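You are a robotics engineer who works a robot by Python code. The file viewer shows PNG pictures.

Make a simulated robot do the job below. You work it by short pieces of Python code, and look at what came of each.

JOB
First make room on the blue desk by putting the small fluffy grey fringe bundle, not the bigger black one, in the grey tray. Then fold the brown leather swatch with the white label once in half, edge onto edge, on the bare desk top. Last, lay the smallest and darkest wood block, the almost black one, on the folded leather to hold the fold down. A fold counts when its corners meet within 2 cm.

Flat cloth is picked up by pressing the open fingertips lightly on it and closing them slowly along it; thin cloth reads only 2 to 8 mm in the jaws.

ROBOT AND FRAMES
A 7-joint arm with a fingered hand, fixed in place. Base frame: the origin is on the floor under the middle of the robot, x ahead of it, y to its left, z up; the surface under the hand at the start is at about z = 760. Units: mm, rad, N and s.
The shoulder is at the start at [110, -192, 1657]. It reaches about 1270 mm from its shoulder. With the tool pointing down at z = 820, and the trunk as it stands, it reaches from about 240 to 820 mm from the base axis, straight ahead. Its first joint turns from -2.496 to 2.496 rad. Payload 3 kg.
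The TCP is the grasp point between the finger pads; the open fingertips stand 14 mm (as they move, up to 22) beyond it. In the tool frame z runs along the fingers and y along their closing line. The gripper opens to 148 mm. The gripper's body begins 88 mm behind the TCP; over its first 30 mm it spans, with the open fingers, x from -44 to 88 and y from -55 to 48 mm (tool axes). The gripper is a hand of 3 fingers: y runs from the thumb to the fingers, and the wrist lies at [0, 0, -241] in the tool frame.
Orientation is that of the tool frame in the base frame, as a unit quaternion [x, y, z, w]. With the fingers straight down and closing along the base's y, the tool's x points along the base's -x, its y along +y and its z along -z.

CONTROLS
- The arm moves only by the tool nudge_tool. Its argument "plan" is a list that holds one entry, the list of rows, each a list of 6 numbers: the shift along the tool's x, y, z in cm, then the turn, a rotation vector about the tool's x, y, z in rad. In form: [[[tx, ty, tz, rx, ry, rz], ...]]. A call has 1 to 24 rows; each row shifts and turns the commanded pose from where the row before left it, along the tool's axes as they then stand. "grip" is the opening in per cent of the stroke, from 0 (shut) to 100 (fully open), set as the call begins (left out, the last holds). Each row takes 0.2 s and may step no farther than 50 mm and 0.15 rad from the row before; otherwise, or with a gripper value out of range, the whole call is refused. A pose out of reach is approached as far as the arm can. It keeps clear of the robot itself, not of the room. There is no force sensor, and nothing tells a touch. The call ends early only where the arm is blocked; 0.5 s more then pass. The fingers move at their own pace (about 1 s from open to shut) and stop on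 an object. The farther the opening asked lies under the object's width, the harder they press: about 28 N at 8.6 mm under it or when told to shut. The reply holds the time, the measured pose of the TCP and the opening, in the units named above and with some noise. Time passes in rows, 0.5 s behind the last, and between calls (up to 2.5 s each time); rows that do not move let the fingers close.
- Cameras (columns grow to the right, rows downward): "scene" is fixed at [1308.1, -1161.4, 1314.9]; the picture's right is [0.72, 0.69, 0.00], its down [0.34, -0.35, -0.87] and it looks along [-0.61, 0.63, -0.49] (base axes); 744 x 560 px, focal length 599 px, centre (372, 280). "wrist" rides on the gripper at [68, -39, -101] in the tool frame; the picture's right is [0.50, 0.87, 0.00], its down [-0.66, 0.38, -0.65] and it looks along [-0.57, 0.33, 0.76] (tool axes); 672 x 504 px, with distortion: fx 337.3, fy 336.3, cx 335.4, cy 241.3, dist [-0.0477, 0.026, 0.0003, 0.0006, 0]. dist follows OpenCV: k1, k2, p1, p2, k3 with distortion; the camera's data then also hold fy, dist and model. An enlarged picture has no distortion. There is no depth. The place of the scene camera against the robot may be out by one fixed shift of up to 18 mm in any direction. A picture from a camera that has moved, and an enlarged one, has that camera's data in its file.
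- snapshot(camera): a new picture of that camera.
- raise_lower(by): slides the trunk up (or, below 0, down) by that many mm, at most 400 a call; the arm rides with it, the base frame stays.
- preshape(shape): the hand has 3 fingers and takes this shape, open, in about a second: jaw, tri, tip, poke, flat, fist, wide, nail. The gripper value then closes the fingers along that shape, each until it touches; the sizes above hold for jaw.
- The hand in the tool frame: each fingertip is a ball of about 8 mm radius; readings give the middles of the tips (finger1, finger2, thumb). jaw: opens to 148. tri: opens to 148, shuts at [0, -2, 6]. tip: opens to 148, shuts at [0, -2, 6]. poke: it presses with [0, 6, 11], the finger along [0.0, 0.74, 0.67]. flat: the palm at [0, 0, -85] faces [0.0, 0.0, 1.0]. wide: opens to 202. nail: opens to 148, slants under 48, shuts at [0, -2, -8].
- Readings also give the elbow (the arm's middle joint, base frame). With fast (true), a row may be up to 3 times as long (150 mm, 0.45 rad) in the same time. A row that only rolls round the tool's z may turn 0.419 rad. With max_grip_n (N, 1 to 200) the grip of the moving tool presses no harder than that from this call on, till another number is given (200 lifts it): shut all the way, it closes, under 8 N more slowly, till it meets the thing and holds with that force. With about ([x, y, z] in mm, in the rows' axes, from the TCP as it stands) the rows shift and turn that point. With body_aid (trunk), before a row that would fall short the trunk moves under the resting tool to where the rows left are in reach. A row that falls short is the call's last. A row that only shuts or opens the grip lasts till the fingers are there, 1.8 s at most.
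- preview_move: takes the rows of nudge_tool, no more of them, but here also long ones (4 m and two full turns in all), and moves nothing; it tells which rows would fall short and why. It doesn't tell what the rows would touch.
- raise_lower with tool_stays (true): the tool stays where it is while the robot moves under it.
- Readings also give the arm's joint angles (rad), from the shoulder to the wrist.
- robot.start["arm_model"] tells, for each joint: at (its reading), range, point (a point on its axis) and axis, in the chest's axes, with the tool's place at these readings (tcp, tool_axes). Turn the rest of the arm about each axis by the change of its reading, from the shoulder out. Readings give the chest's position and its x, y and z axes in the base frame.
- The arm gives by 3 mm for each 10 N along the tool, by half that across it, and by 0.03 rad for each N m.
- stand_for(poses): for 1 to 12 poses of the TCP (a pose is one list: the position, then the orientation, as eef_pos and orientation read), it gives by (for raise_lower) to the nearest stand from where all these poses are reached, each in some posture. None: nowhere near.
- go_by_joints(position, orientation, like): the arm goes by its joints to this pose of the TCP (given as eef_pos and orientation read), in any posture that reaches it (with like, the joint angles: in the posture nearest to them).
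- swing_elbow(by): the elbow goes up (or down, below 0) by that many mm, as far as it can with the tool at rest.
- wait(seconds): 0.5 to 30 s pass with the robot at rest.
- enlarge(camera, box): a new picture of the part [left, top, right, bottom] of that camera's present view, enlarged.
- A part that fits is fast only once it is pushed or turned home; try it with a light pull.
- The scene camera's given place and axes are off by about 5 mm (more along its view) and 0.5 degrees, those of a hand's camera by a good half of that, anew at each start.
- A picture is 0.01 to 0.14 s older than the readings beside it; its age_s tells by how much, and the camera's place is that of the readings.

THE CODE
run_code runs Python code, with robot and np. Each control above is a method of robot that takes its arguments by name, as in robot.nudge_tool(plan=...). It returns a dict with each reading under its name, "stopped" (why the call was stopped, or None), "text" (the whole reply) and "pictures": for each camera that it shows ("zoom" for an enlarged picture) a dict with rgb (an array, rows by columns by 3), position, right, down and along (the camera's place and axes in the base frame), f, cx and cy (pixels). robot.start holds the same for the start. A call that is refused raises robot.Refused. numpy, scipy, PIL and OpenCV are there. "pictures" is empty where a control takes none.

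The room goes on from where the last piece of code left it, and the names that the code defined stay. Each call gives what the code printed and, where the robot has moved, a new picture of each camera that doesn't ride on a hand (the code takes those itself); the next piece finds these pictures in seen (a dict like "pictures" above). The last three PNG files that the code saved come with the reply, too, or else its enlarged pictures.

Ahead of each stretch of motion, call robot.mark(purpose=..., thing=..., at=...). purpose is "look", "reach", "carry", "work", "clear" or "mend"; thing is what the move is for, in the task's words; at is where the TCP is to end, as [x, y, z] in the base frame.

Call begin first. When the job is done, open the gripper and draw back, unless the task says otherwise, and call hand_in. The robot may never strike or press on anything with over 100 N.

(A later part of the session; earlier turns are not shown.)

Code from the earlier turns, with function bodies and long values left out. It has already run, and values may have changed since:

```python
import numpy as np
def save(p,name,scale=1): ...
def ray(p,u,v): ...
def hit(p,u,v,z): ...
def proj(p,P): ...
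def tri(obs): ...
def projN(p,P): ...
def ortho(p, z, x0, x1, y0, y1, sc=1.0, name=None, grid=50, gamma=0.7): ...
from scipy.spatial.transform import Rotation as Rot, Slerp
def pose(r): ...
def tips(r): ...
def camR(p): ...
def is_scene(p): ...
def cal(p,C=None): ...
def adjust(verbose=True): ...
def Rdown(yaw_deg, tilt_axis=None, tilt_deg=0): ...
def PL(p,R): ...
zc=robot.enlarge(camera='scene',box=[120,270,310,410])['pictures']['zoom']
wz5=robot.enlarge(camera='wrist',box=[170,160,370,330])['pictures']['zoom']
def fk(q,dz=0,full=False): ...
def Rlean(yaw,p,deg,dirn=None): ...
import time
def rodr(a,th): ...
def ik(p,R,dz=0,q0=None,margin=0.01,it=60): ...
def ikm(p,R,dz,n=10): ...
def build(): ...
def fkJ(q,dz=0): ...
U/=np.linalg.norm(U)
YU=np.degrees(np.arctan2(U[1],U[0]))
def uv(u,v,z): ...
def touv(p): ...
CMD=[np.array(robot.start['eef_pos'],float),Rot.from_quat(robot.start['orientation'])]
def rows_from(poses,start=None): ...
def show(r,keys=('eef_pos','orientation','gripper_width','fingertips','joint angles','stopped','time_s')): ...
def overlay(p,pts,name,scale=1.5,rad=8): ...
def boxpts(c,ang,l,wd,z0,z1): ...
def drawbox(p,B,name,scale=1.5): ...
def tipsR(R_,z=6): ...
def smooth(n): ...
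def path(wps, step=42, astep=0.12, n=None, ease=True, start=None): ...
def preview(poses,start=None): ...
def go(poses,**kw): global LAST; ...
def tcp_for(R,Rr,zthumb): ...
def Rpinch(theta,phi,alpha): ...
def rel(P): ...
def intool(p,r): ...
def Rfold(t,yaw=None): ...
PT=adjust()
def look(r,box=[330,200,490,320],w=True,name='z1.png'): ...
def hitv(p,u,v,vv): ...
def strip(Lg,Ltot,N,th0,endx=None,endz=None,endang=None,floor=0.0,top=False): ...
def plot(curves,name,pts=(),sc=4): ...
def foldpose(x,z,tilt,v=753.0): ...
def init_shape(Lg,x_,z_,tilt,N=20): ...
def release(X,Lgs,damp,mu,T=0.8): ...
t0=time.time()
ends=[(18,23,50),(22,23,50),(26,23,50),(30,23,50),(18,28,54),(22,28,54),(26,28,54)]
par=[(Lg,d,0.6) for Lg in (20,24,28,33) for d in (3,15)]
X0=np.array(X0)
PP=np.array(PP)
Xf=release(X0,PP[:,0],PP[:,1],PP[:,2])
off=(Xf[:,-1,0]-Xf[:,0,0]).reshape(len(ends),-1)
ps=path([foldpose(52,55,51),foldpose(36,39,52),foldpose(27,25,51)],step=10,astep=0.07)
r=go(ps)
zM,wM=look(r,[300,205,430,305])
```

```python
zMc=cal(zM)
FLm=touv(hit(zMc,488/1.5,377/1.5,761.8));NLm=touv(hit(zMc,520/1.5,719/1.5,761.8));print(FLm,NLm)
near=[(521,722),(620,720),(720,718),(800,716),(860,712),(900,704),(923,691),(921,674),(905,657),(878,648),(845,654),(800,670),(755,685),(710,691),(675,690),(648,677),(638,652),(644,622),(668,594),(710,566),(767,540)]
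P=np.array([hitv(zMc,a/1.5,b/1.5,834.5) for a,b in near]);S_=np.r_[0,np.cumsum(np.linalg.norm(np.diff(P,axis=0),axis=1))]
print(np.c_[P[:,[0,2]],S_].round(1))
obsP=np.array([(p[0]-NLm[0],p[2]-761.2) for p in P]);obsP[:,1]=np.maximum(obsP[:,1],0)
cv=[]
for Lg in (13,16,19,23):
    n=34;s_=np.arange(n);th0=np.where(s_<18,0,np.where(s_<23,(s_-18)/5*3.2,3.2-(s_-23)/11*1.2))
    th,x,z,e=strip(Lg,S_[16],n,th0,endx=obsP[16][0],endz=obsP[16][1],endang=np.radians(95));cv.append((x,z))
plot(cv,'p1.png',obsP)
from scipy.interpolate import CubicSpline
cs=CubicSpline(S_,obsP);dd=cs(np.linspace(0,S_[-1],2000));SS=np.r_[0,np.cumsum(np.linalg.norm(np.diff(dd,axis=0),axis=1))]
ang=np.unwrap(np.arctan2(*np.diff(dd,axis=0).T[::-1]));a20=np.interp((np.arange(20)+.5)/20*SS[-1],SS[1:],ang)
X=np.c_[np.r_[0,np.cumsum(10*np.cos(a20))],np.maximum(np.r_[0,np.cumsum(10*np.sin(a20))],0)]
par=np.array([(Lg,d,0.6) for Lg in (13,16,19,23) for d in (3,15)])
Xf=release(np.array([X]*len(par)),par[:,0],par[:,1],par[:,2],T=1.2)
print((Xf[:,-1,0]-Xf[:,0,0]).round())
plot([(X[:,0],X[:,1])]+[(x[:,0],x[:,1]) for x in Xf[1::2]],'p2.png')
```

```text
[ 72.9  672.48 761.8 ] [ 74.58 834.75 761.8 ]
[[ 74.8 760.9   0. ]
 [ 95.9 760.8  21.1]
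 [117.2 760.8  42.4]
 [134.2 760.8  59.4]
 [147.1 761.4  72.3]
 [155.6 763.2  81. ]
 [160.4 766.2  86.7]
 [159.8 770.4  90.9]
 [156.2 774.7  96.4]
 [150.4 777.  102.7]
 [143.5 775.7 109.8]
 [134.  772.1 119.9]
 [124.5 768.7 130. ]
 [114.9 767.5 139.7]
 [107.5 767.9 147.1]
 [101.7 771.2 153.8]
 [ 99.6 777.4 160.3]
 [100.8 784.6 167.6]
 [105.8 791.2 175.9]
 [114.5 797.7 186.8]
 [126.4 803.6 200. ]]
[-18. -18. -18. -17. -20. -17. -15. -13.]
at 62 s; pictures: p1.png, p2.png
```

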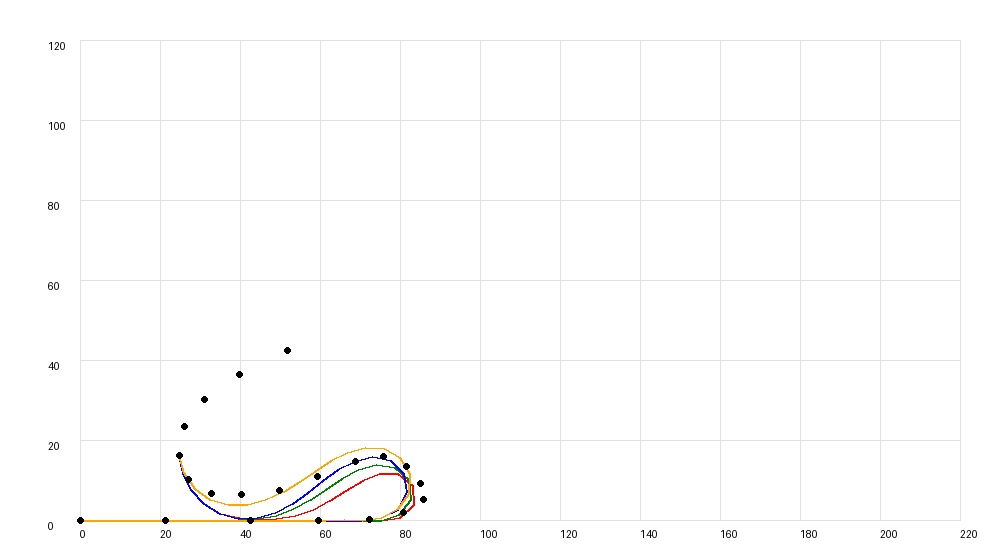

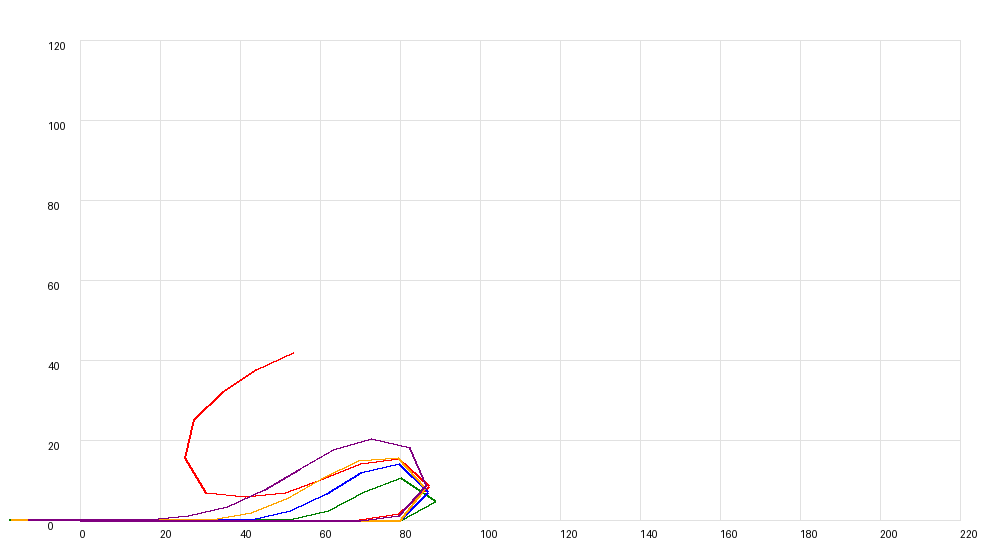

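```python
r=go([foldpose(31,25.5,51),foldpose(37,26,51),foldpose(41,26,51)]);rM=r
zM,wM=look(r,[300,205,430,305])
```

```text
t 62.5 rows 3 pos [ 624.3 -431.7  795.6] err [-1.73  1.11 -0.64] rot err [0.12 0.22 0.23] w 17.4 stopped None
  tips [[6.1, 4.6, 2.1], [-5.8, 3.1, 0.9], [-0.5, -9.9, 2.0]] q [0.869, 0.119, 0.035, 0.271, 0.941, -0.536, -1.772] chest z 1576.0
at 63 s; pictures: scene, z1.png, w.png
```

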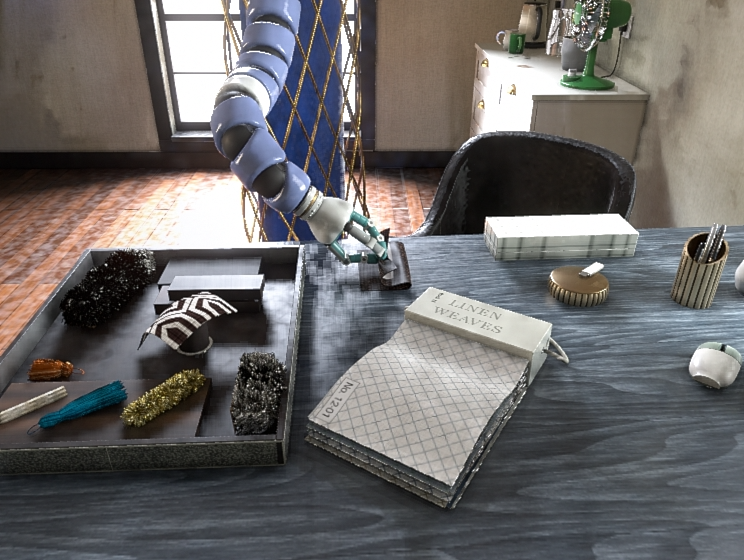

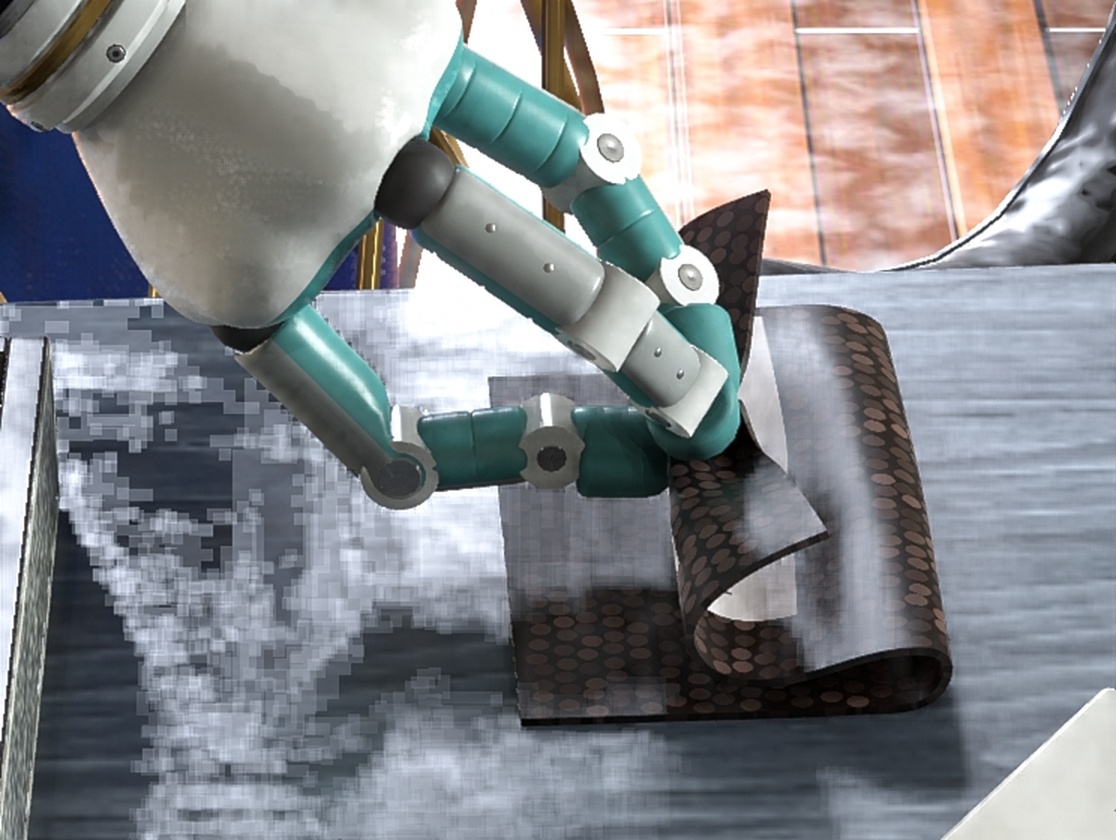

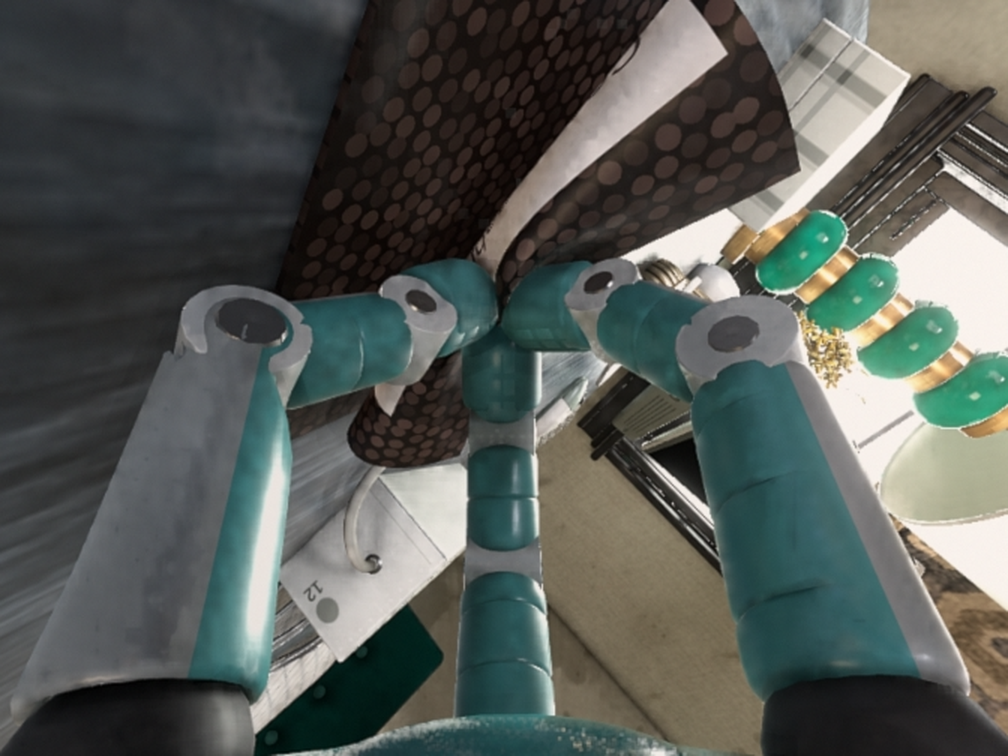

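```python
p0=CMD[0].copy()
robot.mark(purpose='clear',thing='brown leather swatch',at=[float(x) for x in p0-U*80+[0,0,85]])
rel_=[(0,0.5,51),(-5,2,51),(-16,5,50),(-31,11,49),(-47,22,47),(-61,38,44),(-72,58,40),(-78,76,36),(-80,85,34)]
ps=[(p0+U*a+[0,0,b],Rfold(t)) for a,b,t in rel_]
for p,R in ps: print([touv(p+R.apply(x))[[0,2]].round() for x in ([0,-20,12],[0,-66,-45],[0,-55,-88],[0,-55,-125])])
print(preview(ps))
r=go(ps,grip=22,max_grip_n=25);rN=r
zN,wN=look(r,[320,215,440,305])
```

```text
[array([107., 774.]), array([ 34., 774.]), array([  8., 809.]), array([-21., 833.])]
[array([102., 775.]), array([ 29., 775.]), array([  3., 811.]), array([-26., 834.])]
[array([ 91., 778.]), array([ 18., 780.]), array([ -8., 816.]), array([-37., 839.])]
[array([ 76., 784.]), array([  2., 787.]), array([-23., 823.]), array([-51., 848.])]
[array([ 59., 795.]), array([-14., 801.]), array([-38., 838.]), array([-65., 863.])]
[array([ 44., 812.]), array([-29., 821.]), array([-51., 859.]), array([-77., 886.])]
[array([ 31., 832.]), array([-41., 846.]), array([-60., 886.]), array([-84., 915.])]
[array([ 23., 851.]), array([-47., 870.]), array([-64., 911.]), array([-85., 941.])]
[array([ 21., 860.]), array([-49., 882.]), array([-64., 923.]), array([-85., 954.])]
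every row is in reach
fingertips at the last pose, as now bent (base frame): [[571.0, -483.0, 881.0], [578.0, -493.0, 880.0], [567.0, -497.0, 872.0]]
t 65.6 rows 9 pos [ 570.8 -491.4  879.3] err [-0.66 -0.1  -1.94] rot err [ 0.    0.04 -0.02] w 32.0 stopped None
  tips [[21.3, 12.0, 6.8], [-22.6, 11.9, 6.8], [0.2, -24.7, 6.8]] q [0.824, 0.094, 0.136, 0.407, 0.906, -0.627, -1.424] chest z 1576.2
at 66 s; pictures: scene, z1.png, w.png
```

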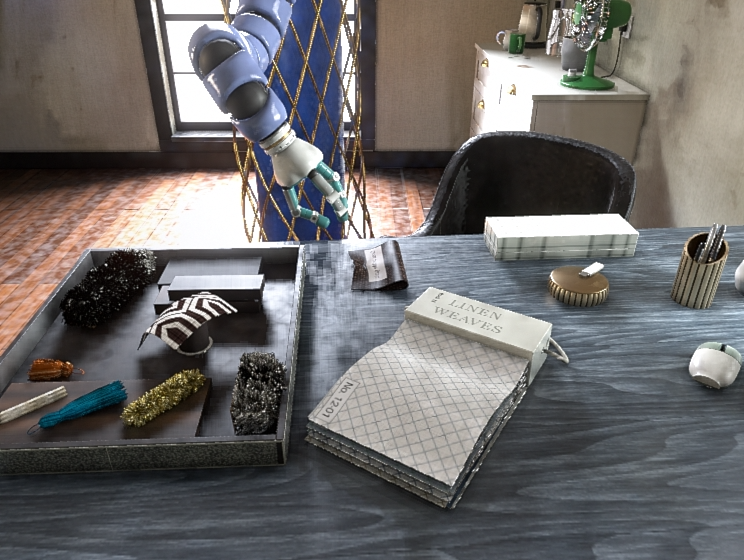

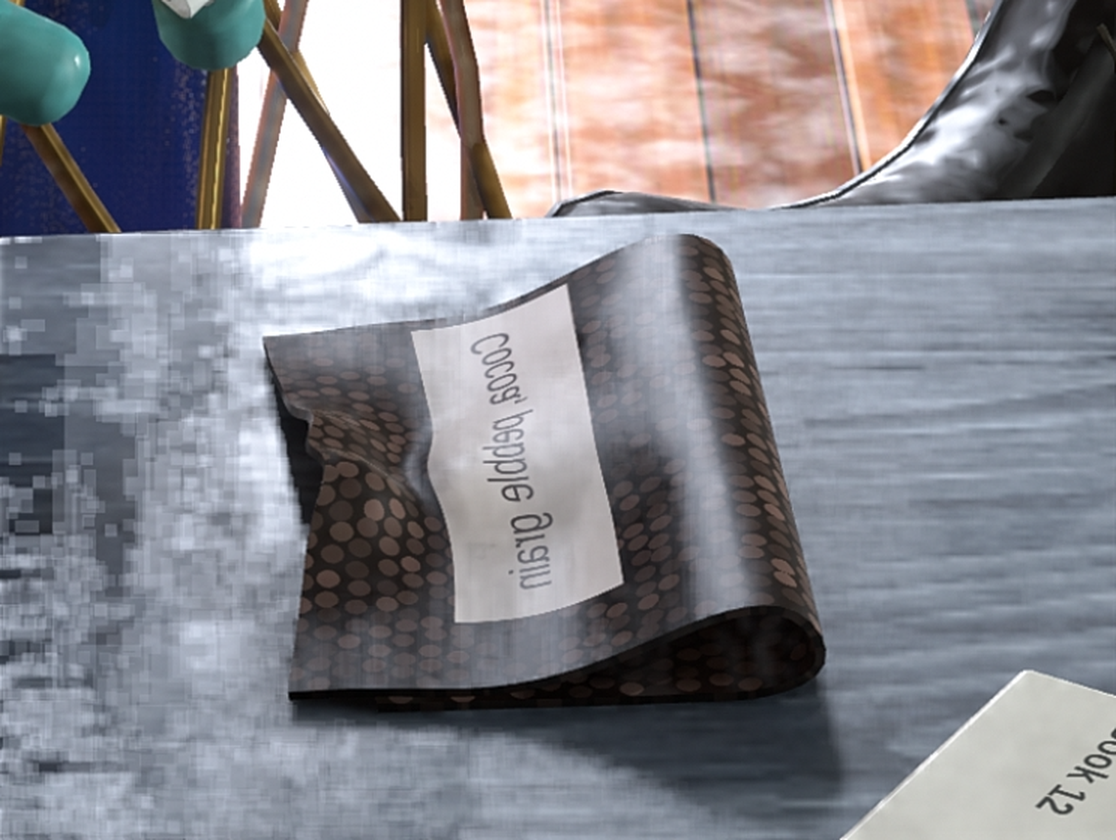

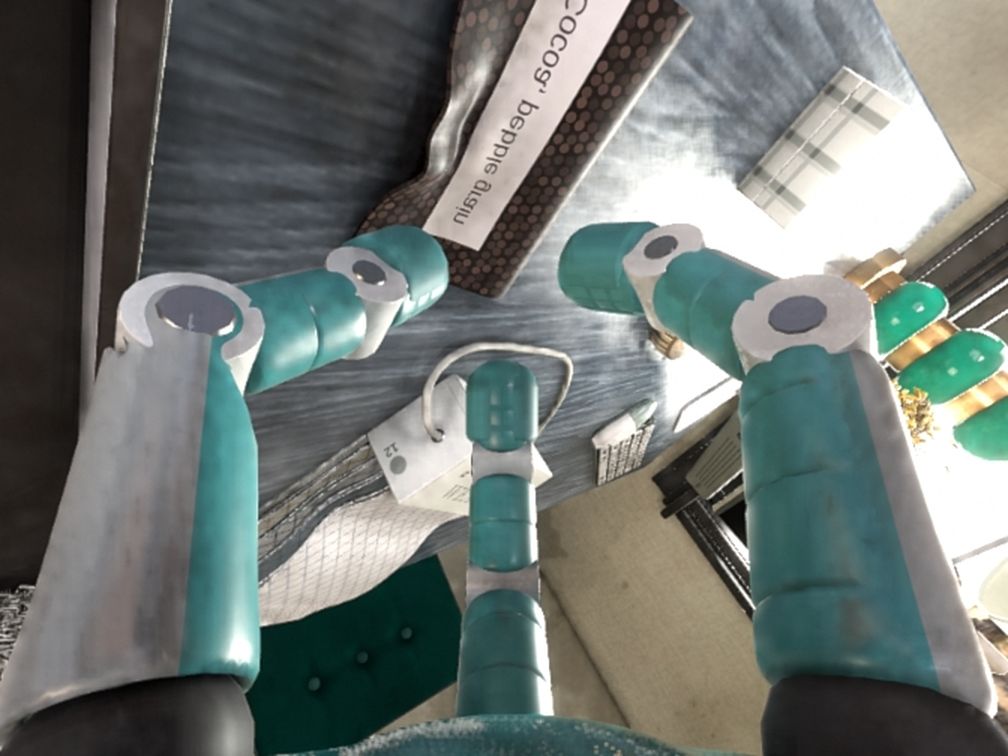

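```python
zN2=robot.enlarge(camera='scene',box=[340,232,420,298])['pictures']['zoom'];save(zN2,'z1.png',1.5)
wN2=robot.enlarge(camera='wrist',box=[200,0,480,210])['pictures']['zoom'];save(wN2,'z2.png',1.5)
zNc=cal(zN)
print('top near',touv(hit(zNc,289/1.5,692/1.5,763.5)),'bottom near',touv(hit(zNc,377/1.5,704/1.5,761.5)),'top far',touv(hit(zNc,263/1.5,337/1.5,763.5)))
print('prev corners in this view',proj(zNc,uv(72.9,672.5,761.8))*1.5,proj(zNc,uv(74.6,834.7,761.8))*1.5)
near=[(289,695),(380,693),(460,692),(540,682),(620,655),(690,622),(750,607),(800,618),(824,650),(815,677),(770,695),(700,702),(550,704),(377,707)]
P=np.array([hitv(zNc,a/1.5,b/1.5,834) for a,b in near]);S_=np.r_[0,np.cumsum(np.linalg.norm(np.diff(P,axis=0),axis=1))]
print(np.c_[P[:,[0,2]],S_].round(1))
```

```text
top near [ 57.9  832.13 763.5 ] bottom near [ 74.71 834.04 761.5 ] top far [ 55.85 680.47 763.5 ]
prev corners in this view [341.   325.94] [376.54 704.4 ]
[[ 57.9 763.9   0. ]
 [ 75.3 763.9  17.4]
 [ 90.6 763.7  32.8]
 [106.  765.5  48.2]
 [121.3 771.1  64.5]
 [134.6 778.   79.5]
 [146.  781.   91.3]
 [155.7 778.4 101.3]
 [160.5 771.2 110. ]
 [159.  765.2 116.1]
 [150.4 761.4 125.5]
 [136.9 760.2 139.1]
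 [108.  760.6 168. ]
 [ 74.7 760.8 201.3]]
at 66 s; pictures: z1.png, z2.png
```

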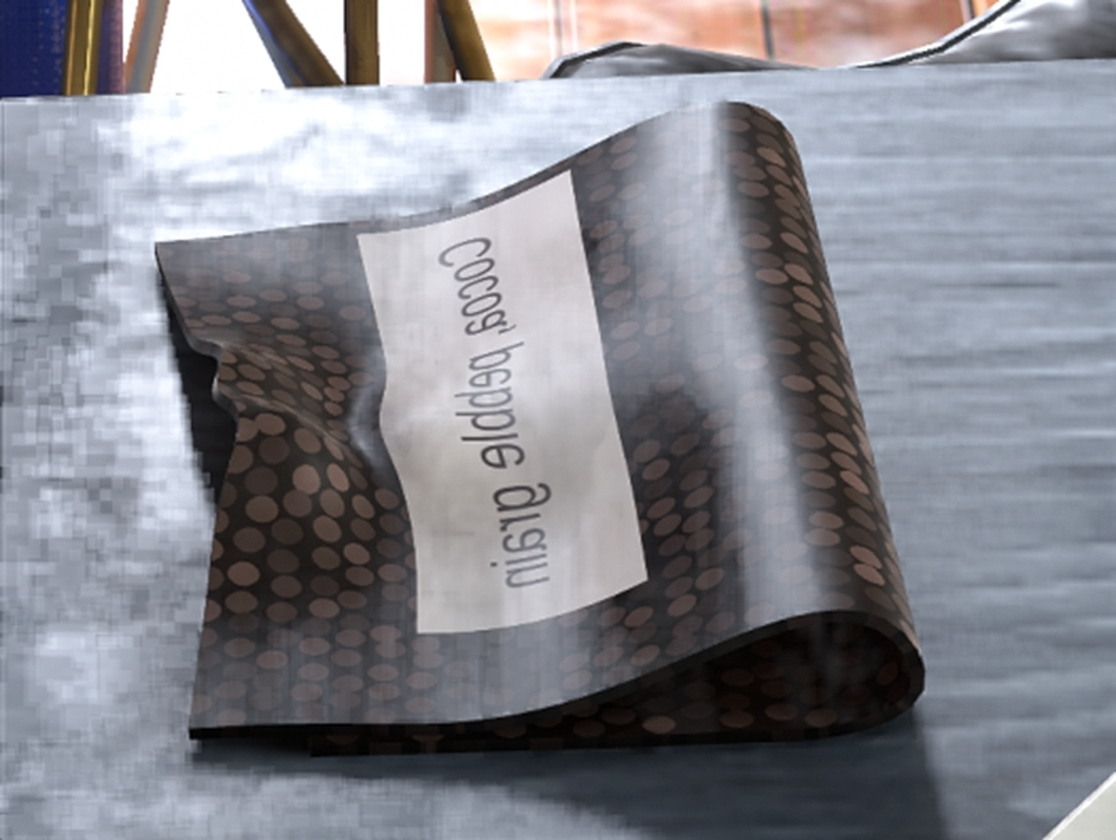

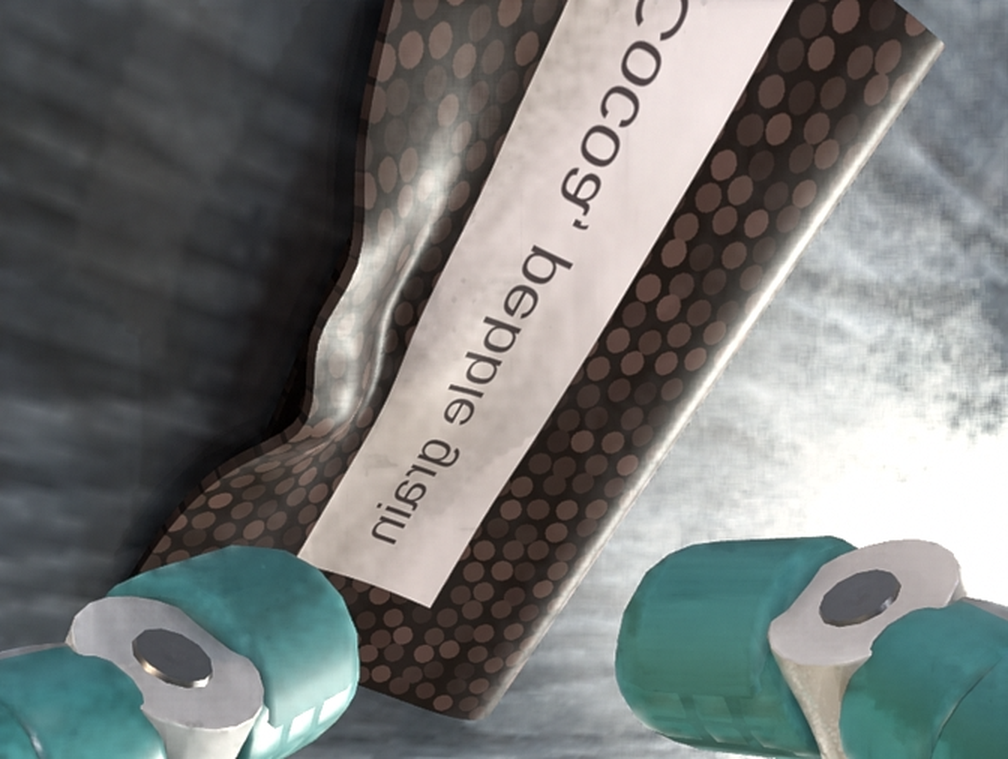

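```python
print('far loop top',hitv(zNc,690/1.5,234/1.5,672.5),'far slope',hitv(zNc,600/1.5,260/1.5,673),'pucker',hitv(zNc,310/1.5,415/1.5,752),hitv(zNc,322/1.5,460/1.5,775))
RD=Rfold(-12)
tt=RD.apply(tipsR(52));off=(tt[0]+tt[1])/2
def dragpose(u,zb): return (uv(u,753,zb+10.3)-off,RD)
print([touv(dragpose(129,769.5)[0]+t) for t in tt])
Rm=Slerp([0,1],Rot.concatenate([CMD[1],RD]))
ps=path([(uv(80,753,850),Rm(0.65)),dragpose(127,790),dragpose(129,769.5)],step=22,astep=0.11)
print(len(ps),preview(ps+[dragpose(148,769.5)]))
for p,R in ps: print(touv(p),[touv(p+t)[[0,2]].round() for t in R.apply(tipsR(52))[1:]])
```

```text
far loop top [148.41 672.5  782.28] far slope [128.99 673.   776.72] pucker [ 64.26 752.   781.56] [ 66.06 775.   783.38]
[array([129.  , 707.97, 779.8 ]), array([129.  , 798.03, 779.8 ]), array([ 52.7 , 753.  , 796.02])]
11 every row is in reach
fingertips at the last pose, as now bent (base frame): [[627.0, -401.0, 781.0], [659.0, -430.0, 781.0], [618.0, -441.0, 789.0]]
[ 35.1  753.   880.54] [array([ 60., 889.]), array([ -6., 848.])]
[ 43.41 753.   877.91] [array([ 69., 884.]), array([ -0., 849.])]
[ 52.88 753.   872.95] [array([ 79., 877.]), array([  7., 849.])]
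[ 62.04 753.   866.41] [array([ 89., 868.]), array([ 14., 847.])]
[ 70.91 753.   858.77] [array([ 98., 857.]), array([ 21., 844.])]
[ 79.51 753.   850.49] [array([106., 847.]), array([ 28., 840.])]
[ 88.74 753.   840.15] [array([115., 834.]), array([ 37., 835.])]
[ 97.65 753.   826.41] [array([123., 817.]), array([ 45., 827.])]
[103.   753.   810.45] [array([127., 799.]), array([ 51., 815.])]
[104.58 753.   796.91] [array([129., 786.]), array([ 52., 802.])]
[104.82 753.   791.07] [array([129., 780.]), array([ 53., 796.])]
at 66 s; pictures: scene
```

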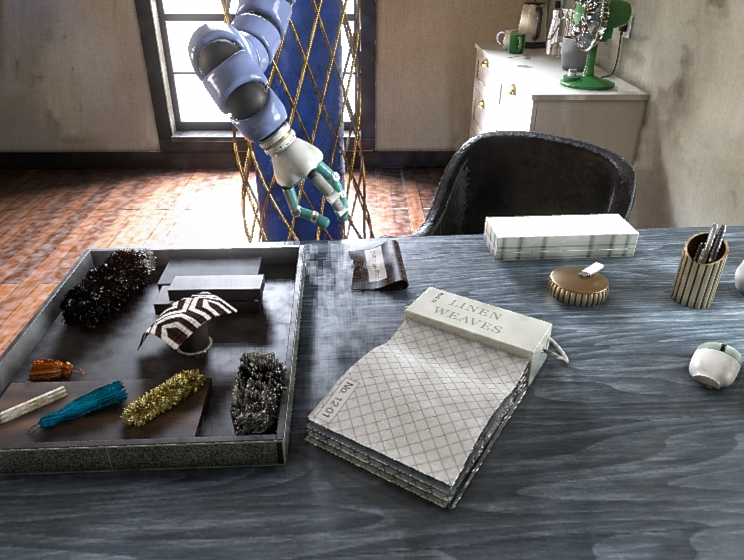

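```python
robot.mark(purpose='mend',thing='fold of the brown leather swatch: bring the top edge onto the lower edge',at=[float(x) for x in dragpose(147,769.5)[0]])
ps2=ps+[dragpose(u,769.5) for u in (130,134,139,144,147)]
r=go(ps2,grip=61);rO=r
print([touv(t) for t in tips(r)])
zO,wO=look(r,[320,215,440,305])
```

```text
t 69.2 rows 16 pos [ 635.  -422.6  789.9] err [ 0.63  1.28 -1.17] rot err [ 0.11 -0.09 -0.06] w 90.4 stopped None
  tips [[45.9, 26.7, 6.4], [-46.7, 25.9, 6.2], [-0.2, -52.7, 6.1]] q [-0.075, 0.127, 0.291, 0.312, 0.367, -0.6, -0.949] chest z 1575.4
[array([149.04, 706.71, 778.16]), array([148.21, 799.31, 778.5 ]), array([ 71.35, 752.74, 794.76])]
at 69 s; pictures: scene, z1.png, w.png
```

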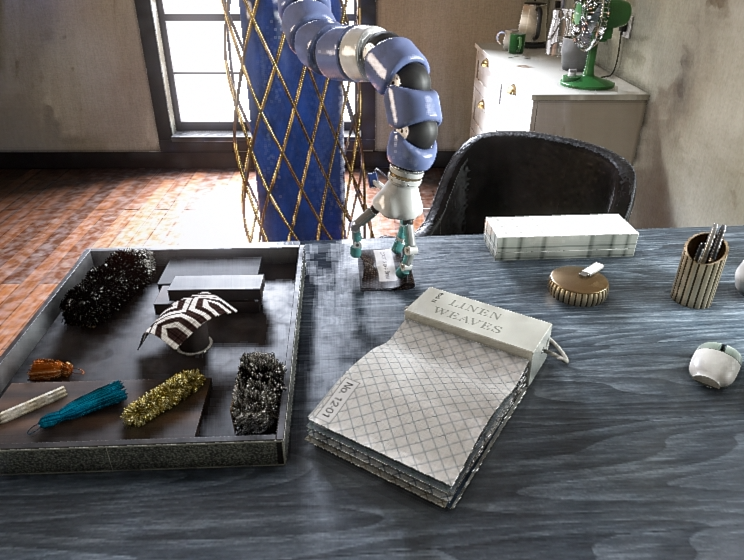

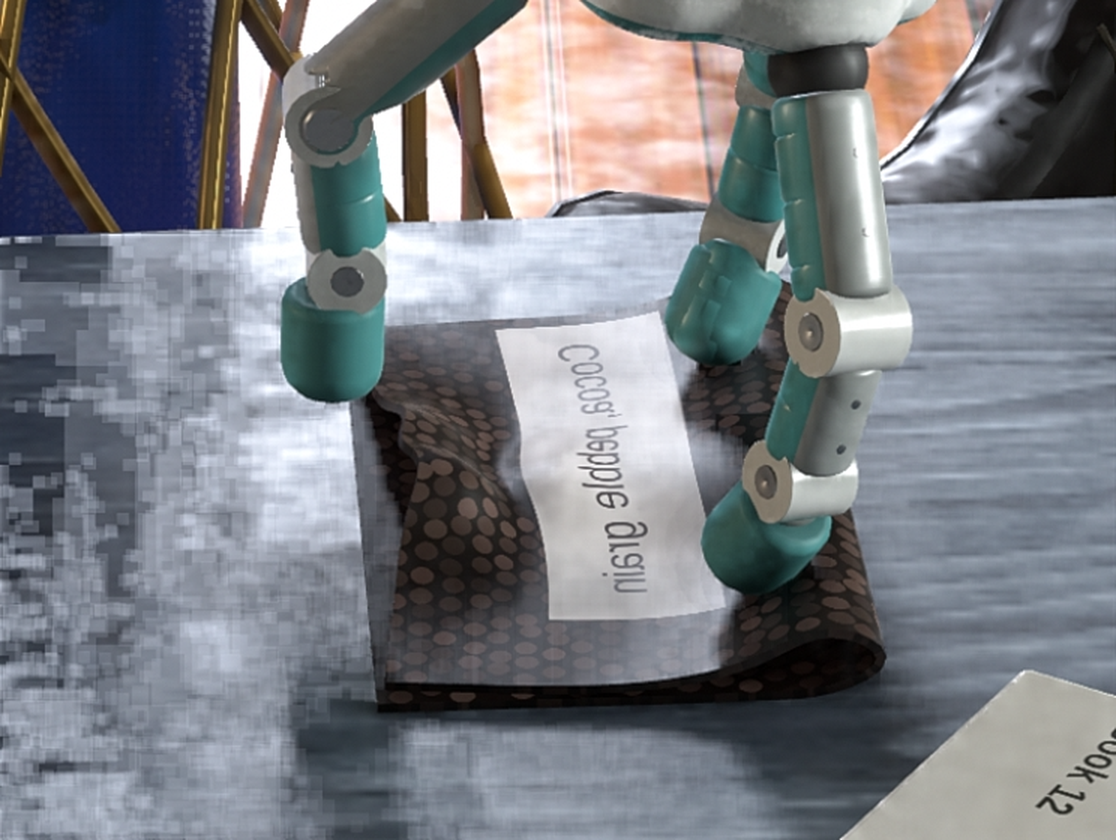

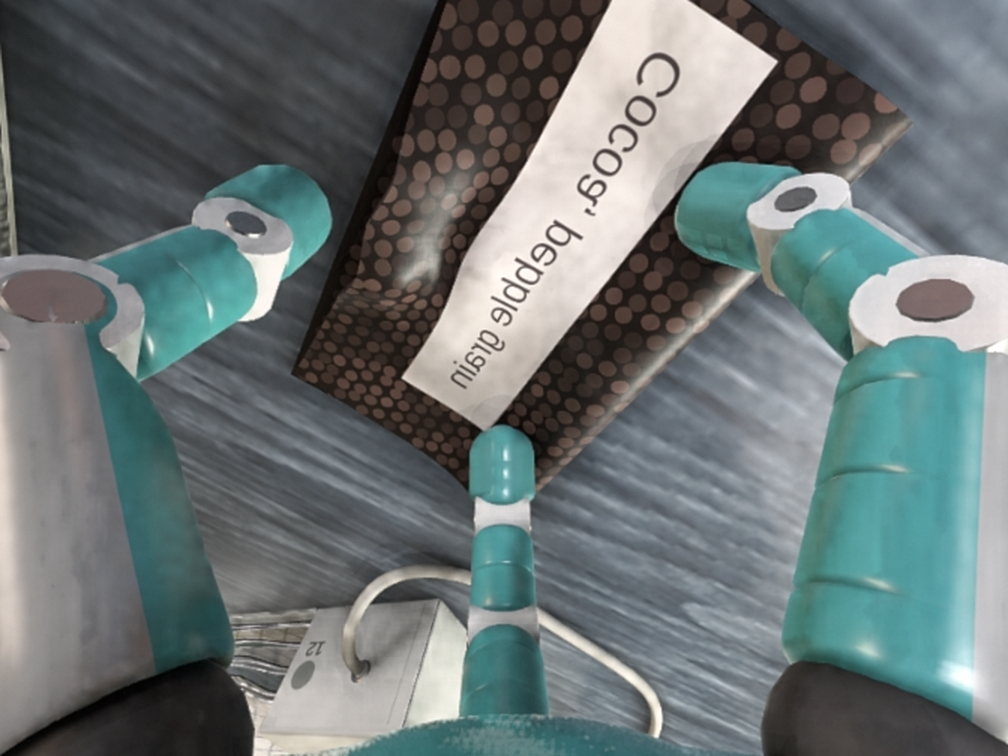

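```python
zcc=cal(zc);wz5c=cal(wz5)
for k in ('tBL','tBR','tFR','tFL','mBL','mFL','gFL'):print(k,touv(PT[k]))
# cloth back edge: intersect the scene ray of its top with the wrist outline
for a in [(690,252),(630,213),(580,178),(540,152),(505,138)]:
    best=None
    pl=np.array([(612,458),(650,385),(672,328),(700,215),(712,165)],float)
    for i in range(4):
        for t in np.linspace(0,1,30):
            b=pl[i]*(1-t)+pl[i+1]*t;X,e=tri([(zcc,a[0]/1.5,a[1]/1.5),(wz5c,b[0]/1.5,b[1]/1.5)])
            if best is None or e[0]<best[0]:best=(e[0],touv(X),b)
    print(a,best)
for z in (775,790,805):print(z,touv(hit(wz5c,700/1.5,215/1.5,z)),touv(hit(wz5c,712/1.5,165/1.5,z)))
zQ=robot.enlarge(camera='scene',box=[140,240,280,345])['pictures']['zoom']
overlay(zQ,[PT[k] for k in ('tBL','tBR','tFR','tFL')],'z1.png',rad=1.5)
```

```text
tBL [-239.23  853.54  811.15]
tBR [-90.21 856.15 811.16]
tFR [-90.05 906.03 811.55]
tFL [-239.81  902.88  811.39]
mBL [-264.53  847.76  788.61]
mFL [-264.97  908.44  788.58]
gFL [-276.52  838.16  786.5 ]
(690, 252) (0.0, array([-119.89,  964.29,  805.95]), array([618.55, 445.41]))
(630, 213) (0.1, array([-137.03,  950.81,  810.2 ]), array([636.9 , 410.17]))
(580, 178) (0.0, array([-151.41,  939.96,  814.86]), array([651.52, 381.07]))
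(540, 152) (0.0, array([-162.86,  932.34,  818.68]), array([660.62, 357.48]))
(505, 138) (0.1, array([-173.39,  924.82,  818.97]), array([672., 328.]))
775 [-181.83  914.84  775.  ] [-198.86  904.89  775.  ]
790 [-191.63  910.7   790.  ] [-208.01  901.13  790.  ]
805 [-201.42  906.55  805.  ] [-217.15  897.36  805.  ]
at 69 s; pictures: z1.png
```

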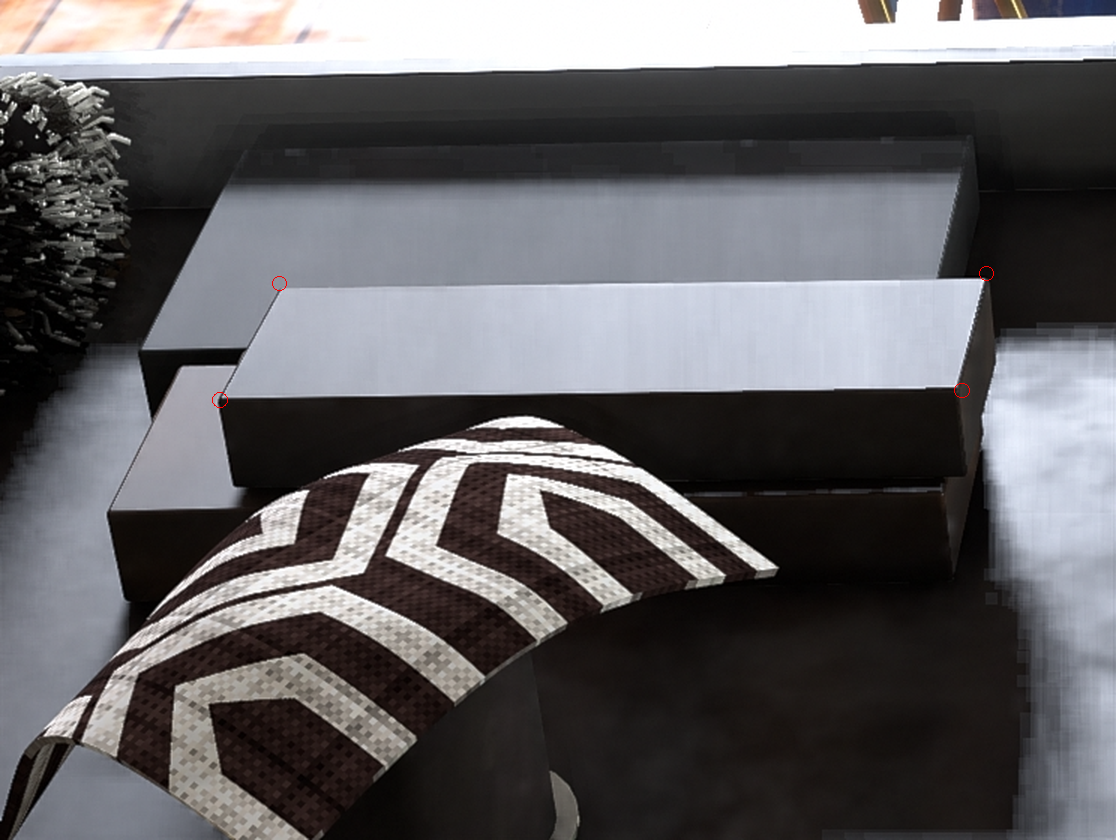

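```python
RK=Rdown(YU-30-1.1)
pK=uv(-139,866,809)
print([touv(pK+t) for t in RK.apply(tipsR(53))])
Rm=Slerp([0,1],Rot.concatenate([RD,RK]))
p0=CMD[0].copy()
ps=[(p0+[0,0,4],RD),(p0+[0,0,14],RD)]
ps+=path([(uv(108,758,845),Rm(0.1)),(uv(0,805,880),Rm(0.55)),(pK+U*15+[0,0,62],Rm(0.97)),(pK+[0,0,42],RK)],step=36,astep=0.1,start=list(ps[-1]))
print(len(ps),preview(ps+[(pK,RK)]))
for p,R in ps: print(touv(p))
```

```text
[array([-92.6 , 840.39, 803.  ]), array([-140.02,  918.99,  803.  ]), array([-184.38,  838.62,  803.  ])]
14 every row is in reach
fingertips at the last pose, as now bent (base frame): [[552.0, -641.0, 801.0], [576.0, -730.0, 801.0], [488.0, -707.0, 801.0]]
[122.82 753.   795.07]
[122.82 753.   805.07]
[119.58 753.92 819.23]
[108.86 757.69 844.05]
[ 83.8  767.72 860.88]
[ 55.71 779.86 871.27]
[ 26.77 792.75 877.73]
[ -2.53 806.19 880.  ]
[-31.23 821.09 879.6 ]
[-59.46 836.83 878.48]
[-87.92 852.06 876.38]
[-117.48  864.42  872.37]
[-134.18  866.48  859.41]
[-139.  866.  851.]
at 69 s; pictures: scene
```

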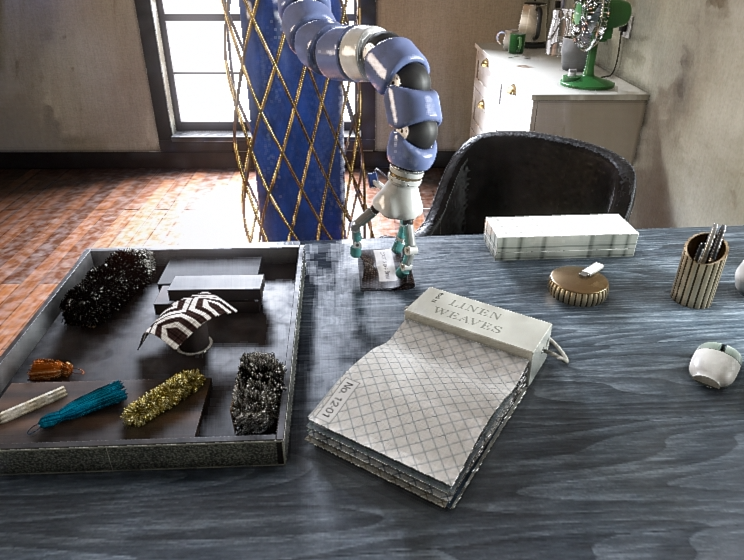

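```python
robot.mark(purpose='reach',thing='smallest, darkest wood block',at=[float(x) for x in pK])
r=go(ps);rQ=r
print([touv(t) for t in tips(r)])
zQ=robot.enlarge(camera='scene',box=[340,232,430,300])['pictures']['zoom'];save(zQ,'z1.png',1.5)
wQ=robot.snapshot(camera='wrist')['pictures']['wrist']
overlay(wQ,[PT[k] for k in ('tBL','tBR','tFR','tFL')]+[t-[0,0,42] for t in tips(r)],'w.png',rad=3)
zR=robot.enlarge(camera='scene',box=[140,215,290,330])['pictures']['zoom'];overlay(zR,tips(r),'z2.png')
```

```text
t 72.7 rows 14 pos [ 538.1 -691.6  851.7] err [-0.29  0.8   0.7 ] rot err [ 0.34 -0.12 -0.11] w 90.4 stopped None
  tips [[45.9, 26.7, 6.4], [-46.7, 25.9, 6.2], [-0.2, -52.7, 6.1]] q [0.119, 0.183, 0.494, 0.187, 0.798, -0.525, -1.054] chest z 1577.6
[array([-91.96, 839.81, 845.64]), array([-140.62,  918.59,  845.35]), array([-183.75,  838.09,  845.41])]
at 73 s; pictures: scene, z1.png, w.png, z2.png
```

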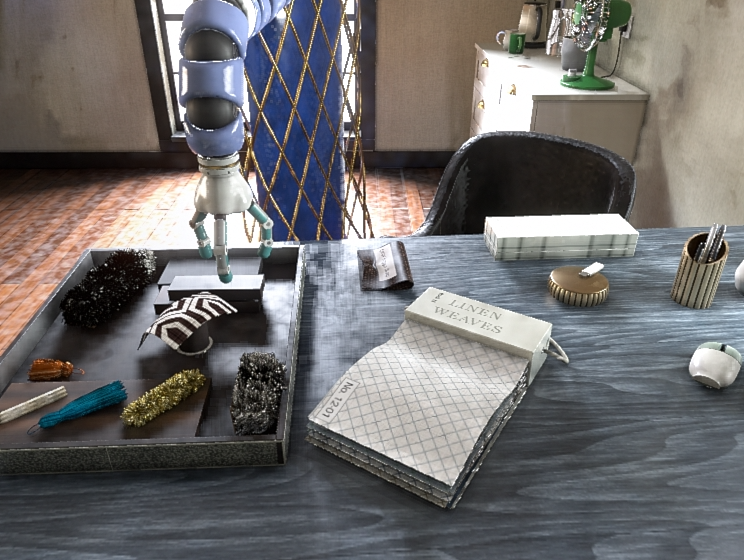

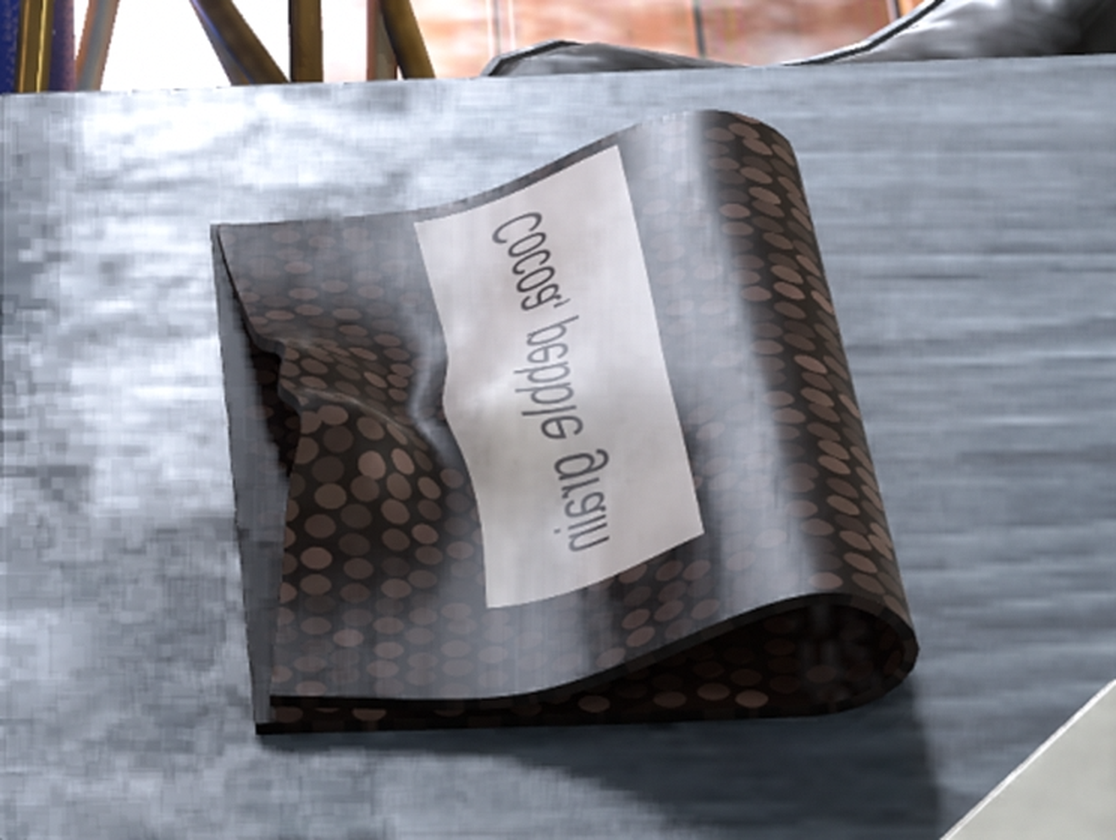

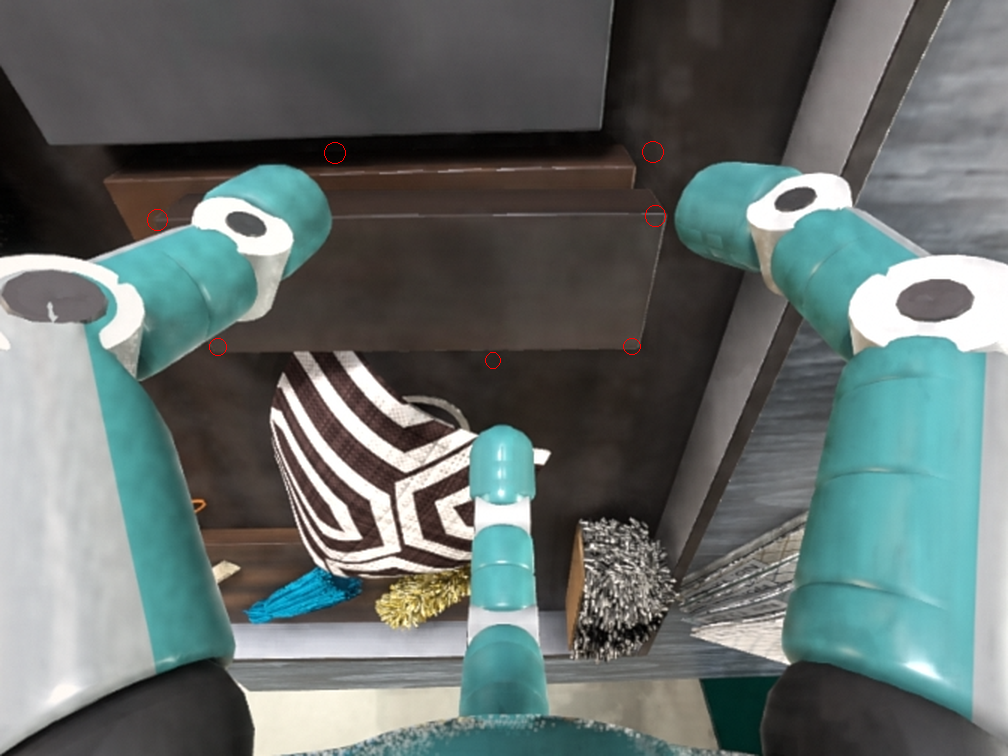

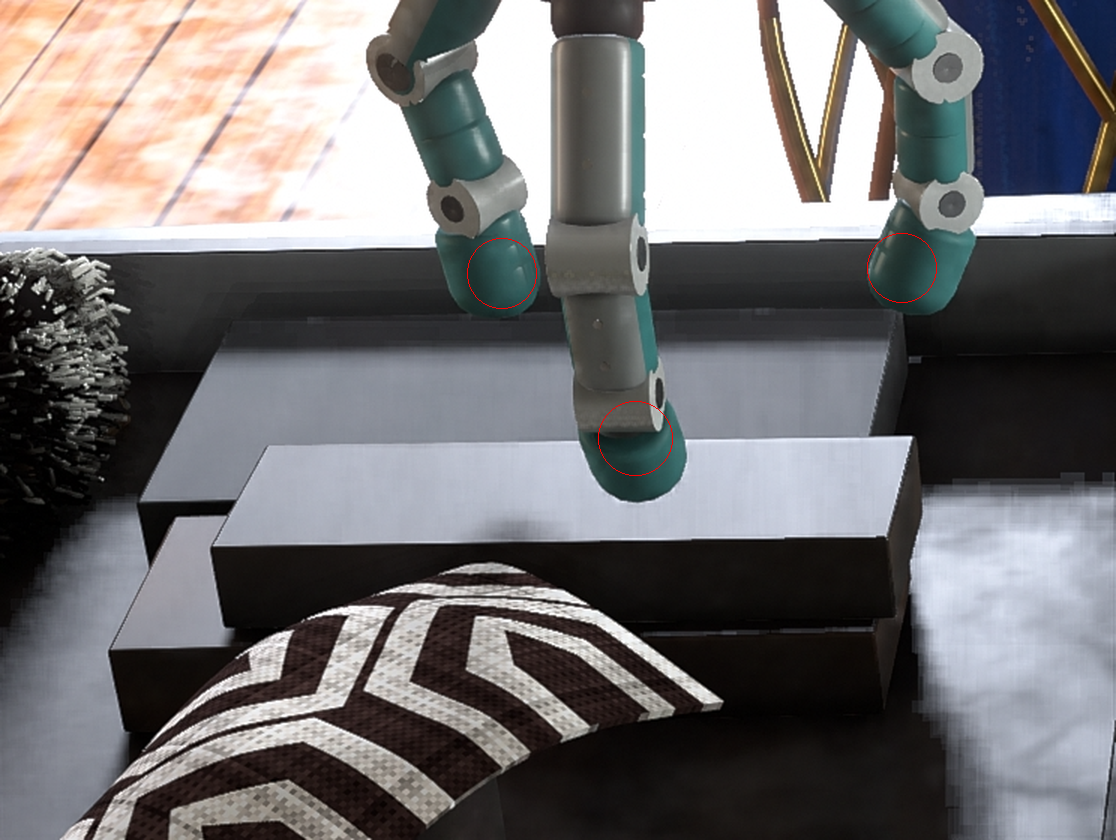

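```python
pK=uv(-138,866.8,809)
r=go(path([(pK,RK)],step=11))
print([touv(t) for t in tips(r)])
p,R=pose(r)
if np.linalg.norm(p-pK)<3.5 and r['stopped'] is None:
    r=go([(pK,RK),(pK,RK)],grip=35,max_grip_n=18)
    print([touv(t) for t in tips(r)])
rS=r
wS=robot.snapshot(camera='wrist')['pictures']['wrist'];save(wS,'w.png',1.5)
zS=robot.enlarge(camera='scene',box=[140,235,290,350])['pictures']['zoom'];overlay(zS,tips(r),'z2.png')
```

```text
t 74.3 rows 6 pos [ 539.5 -692.5  808. ] err [-0.15 -0.29 -1.  ] rot err [ 0.34 -0.12 -0.11] w 90.4 stopped None
  tips [[45.9, 26.7, 6.4], [-46.7, 25.9, 6.2], [-0.2, -52.7, 6.1]] q [0.126, 0.211, 0.447, 0.134, 0.693, -0.48, -1.143] chest z 1577.7
[array([-91.66, 841.44, 801.94]), array([-140.32,  920.23,  801.65]), array([-183.46,  839.73,  801.71])]
t 76.0 rows 2 pos [ 539.9 -692.6  807.7] err [ 0.25 -0.39 -1.3 ] rot err [ 0.18 -0.14  0.05] w 54.5 stopped None
  tips [[23.3, 12.6, 4.4], [-41.0, 21.2, 6.9], [-0.1, -28.5, 3.2]] q [0.124, 0.211, 0.447, 0.134, 0.693, -0.48, -1.143] chest z 1577.6
[array([-115.29,  853.78,  803.4 ]), array([-141.07,  913.3 ,  800.77]), array([-162.57,  852.63,  804.41])]
at 77 s; pictures: scene, w.png, z2.png
```

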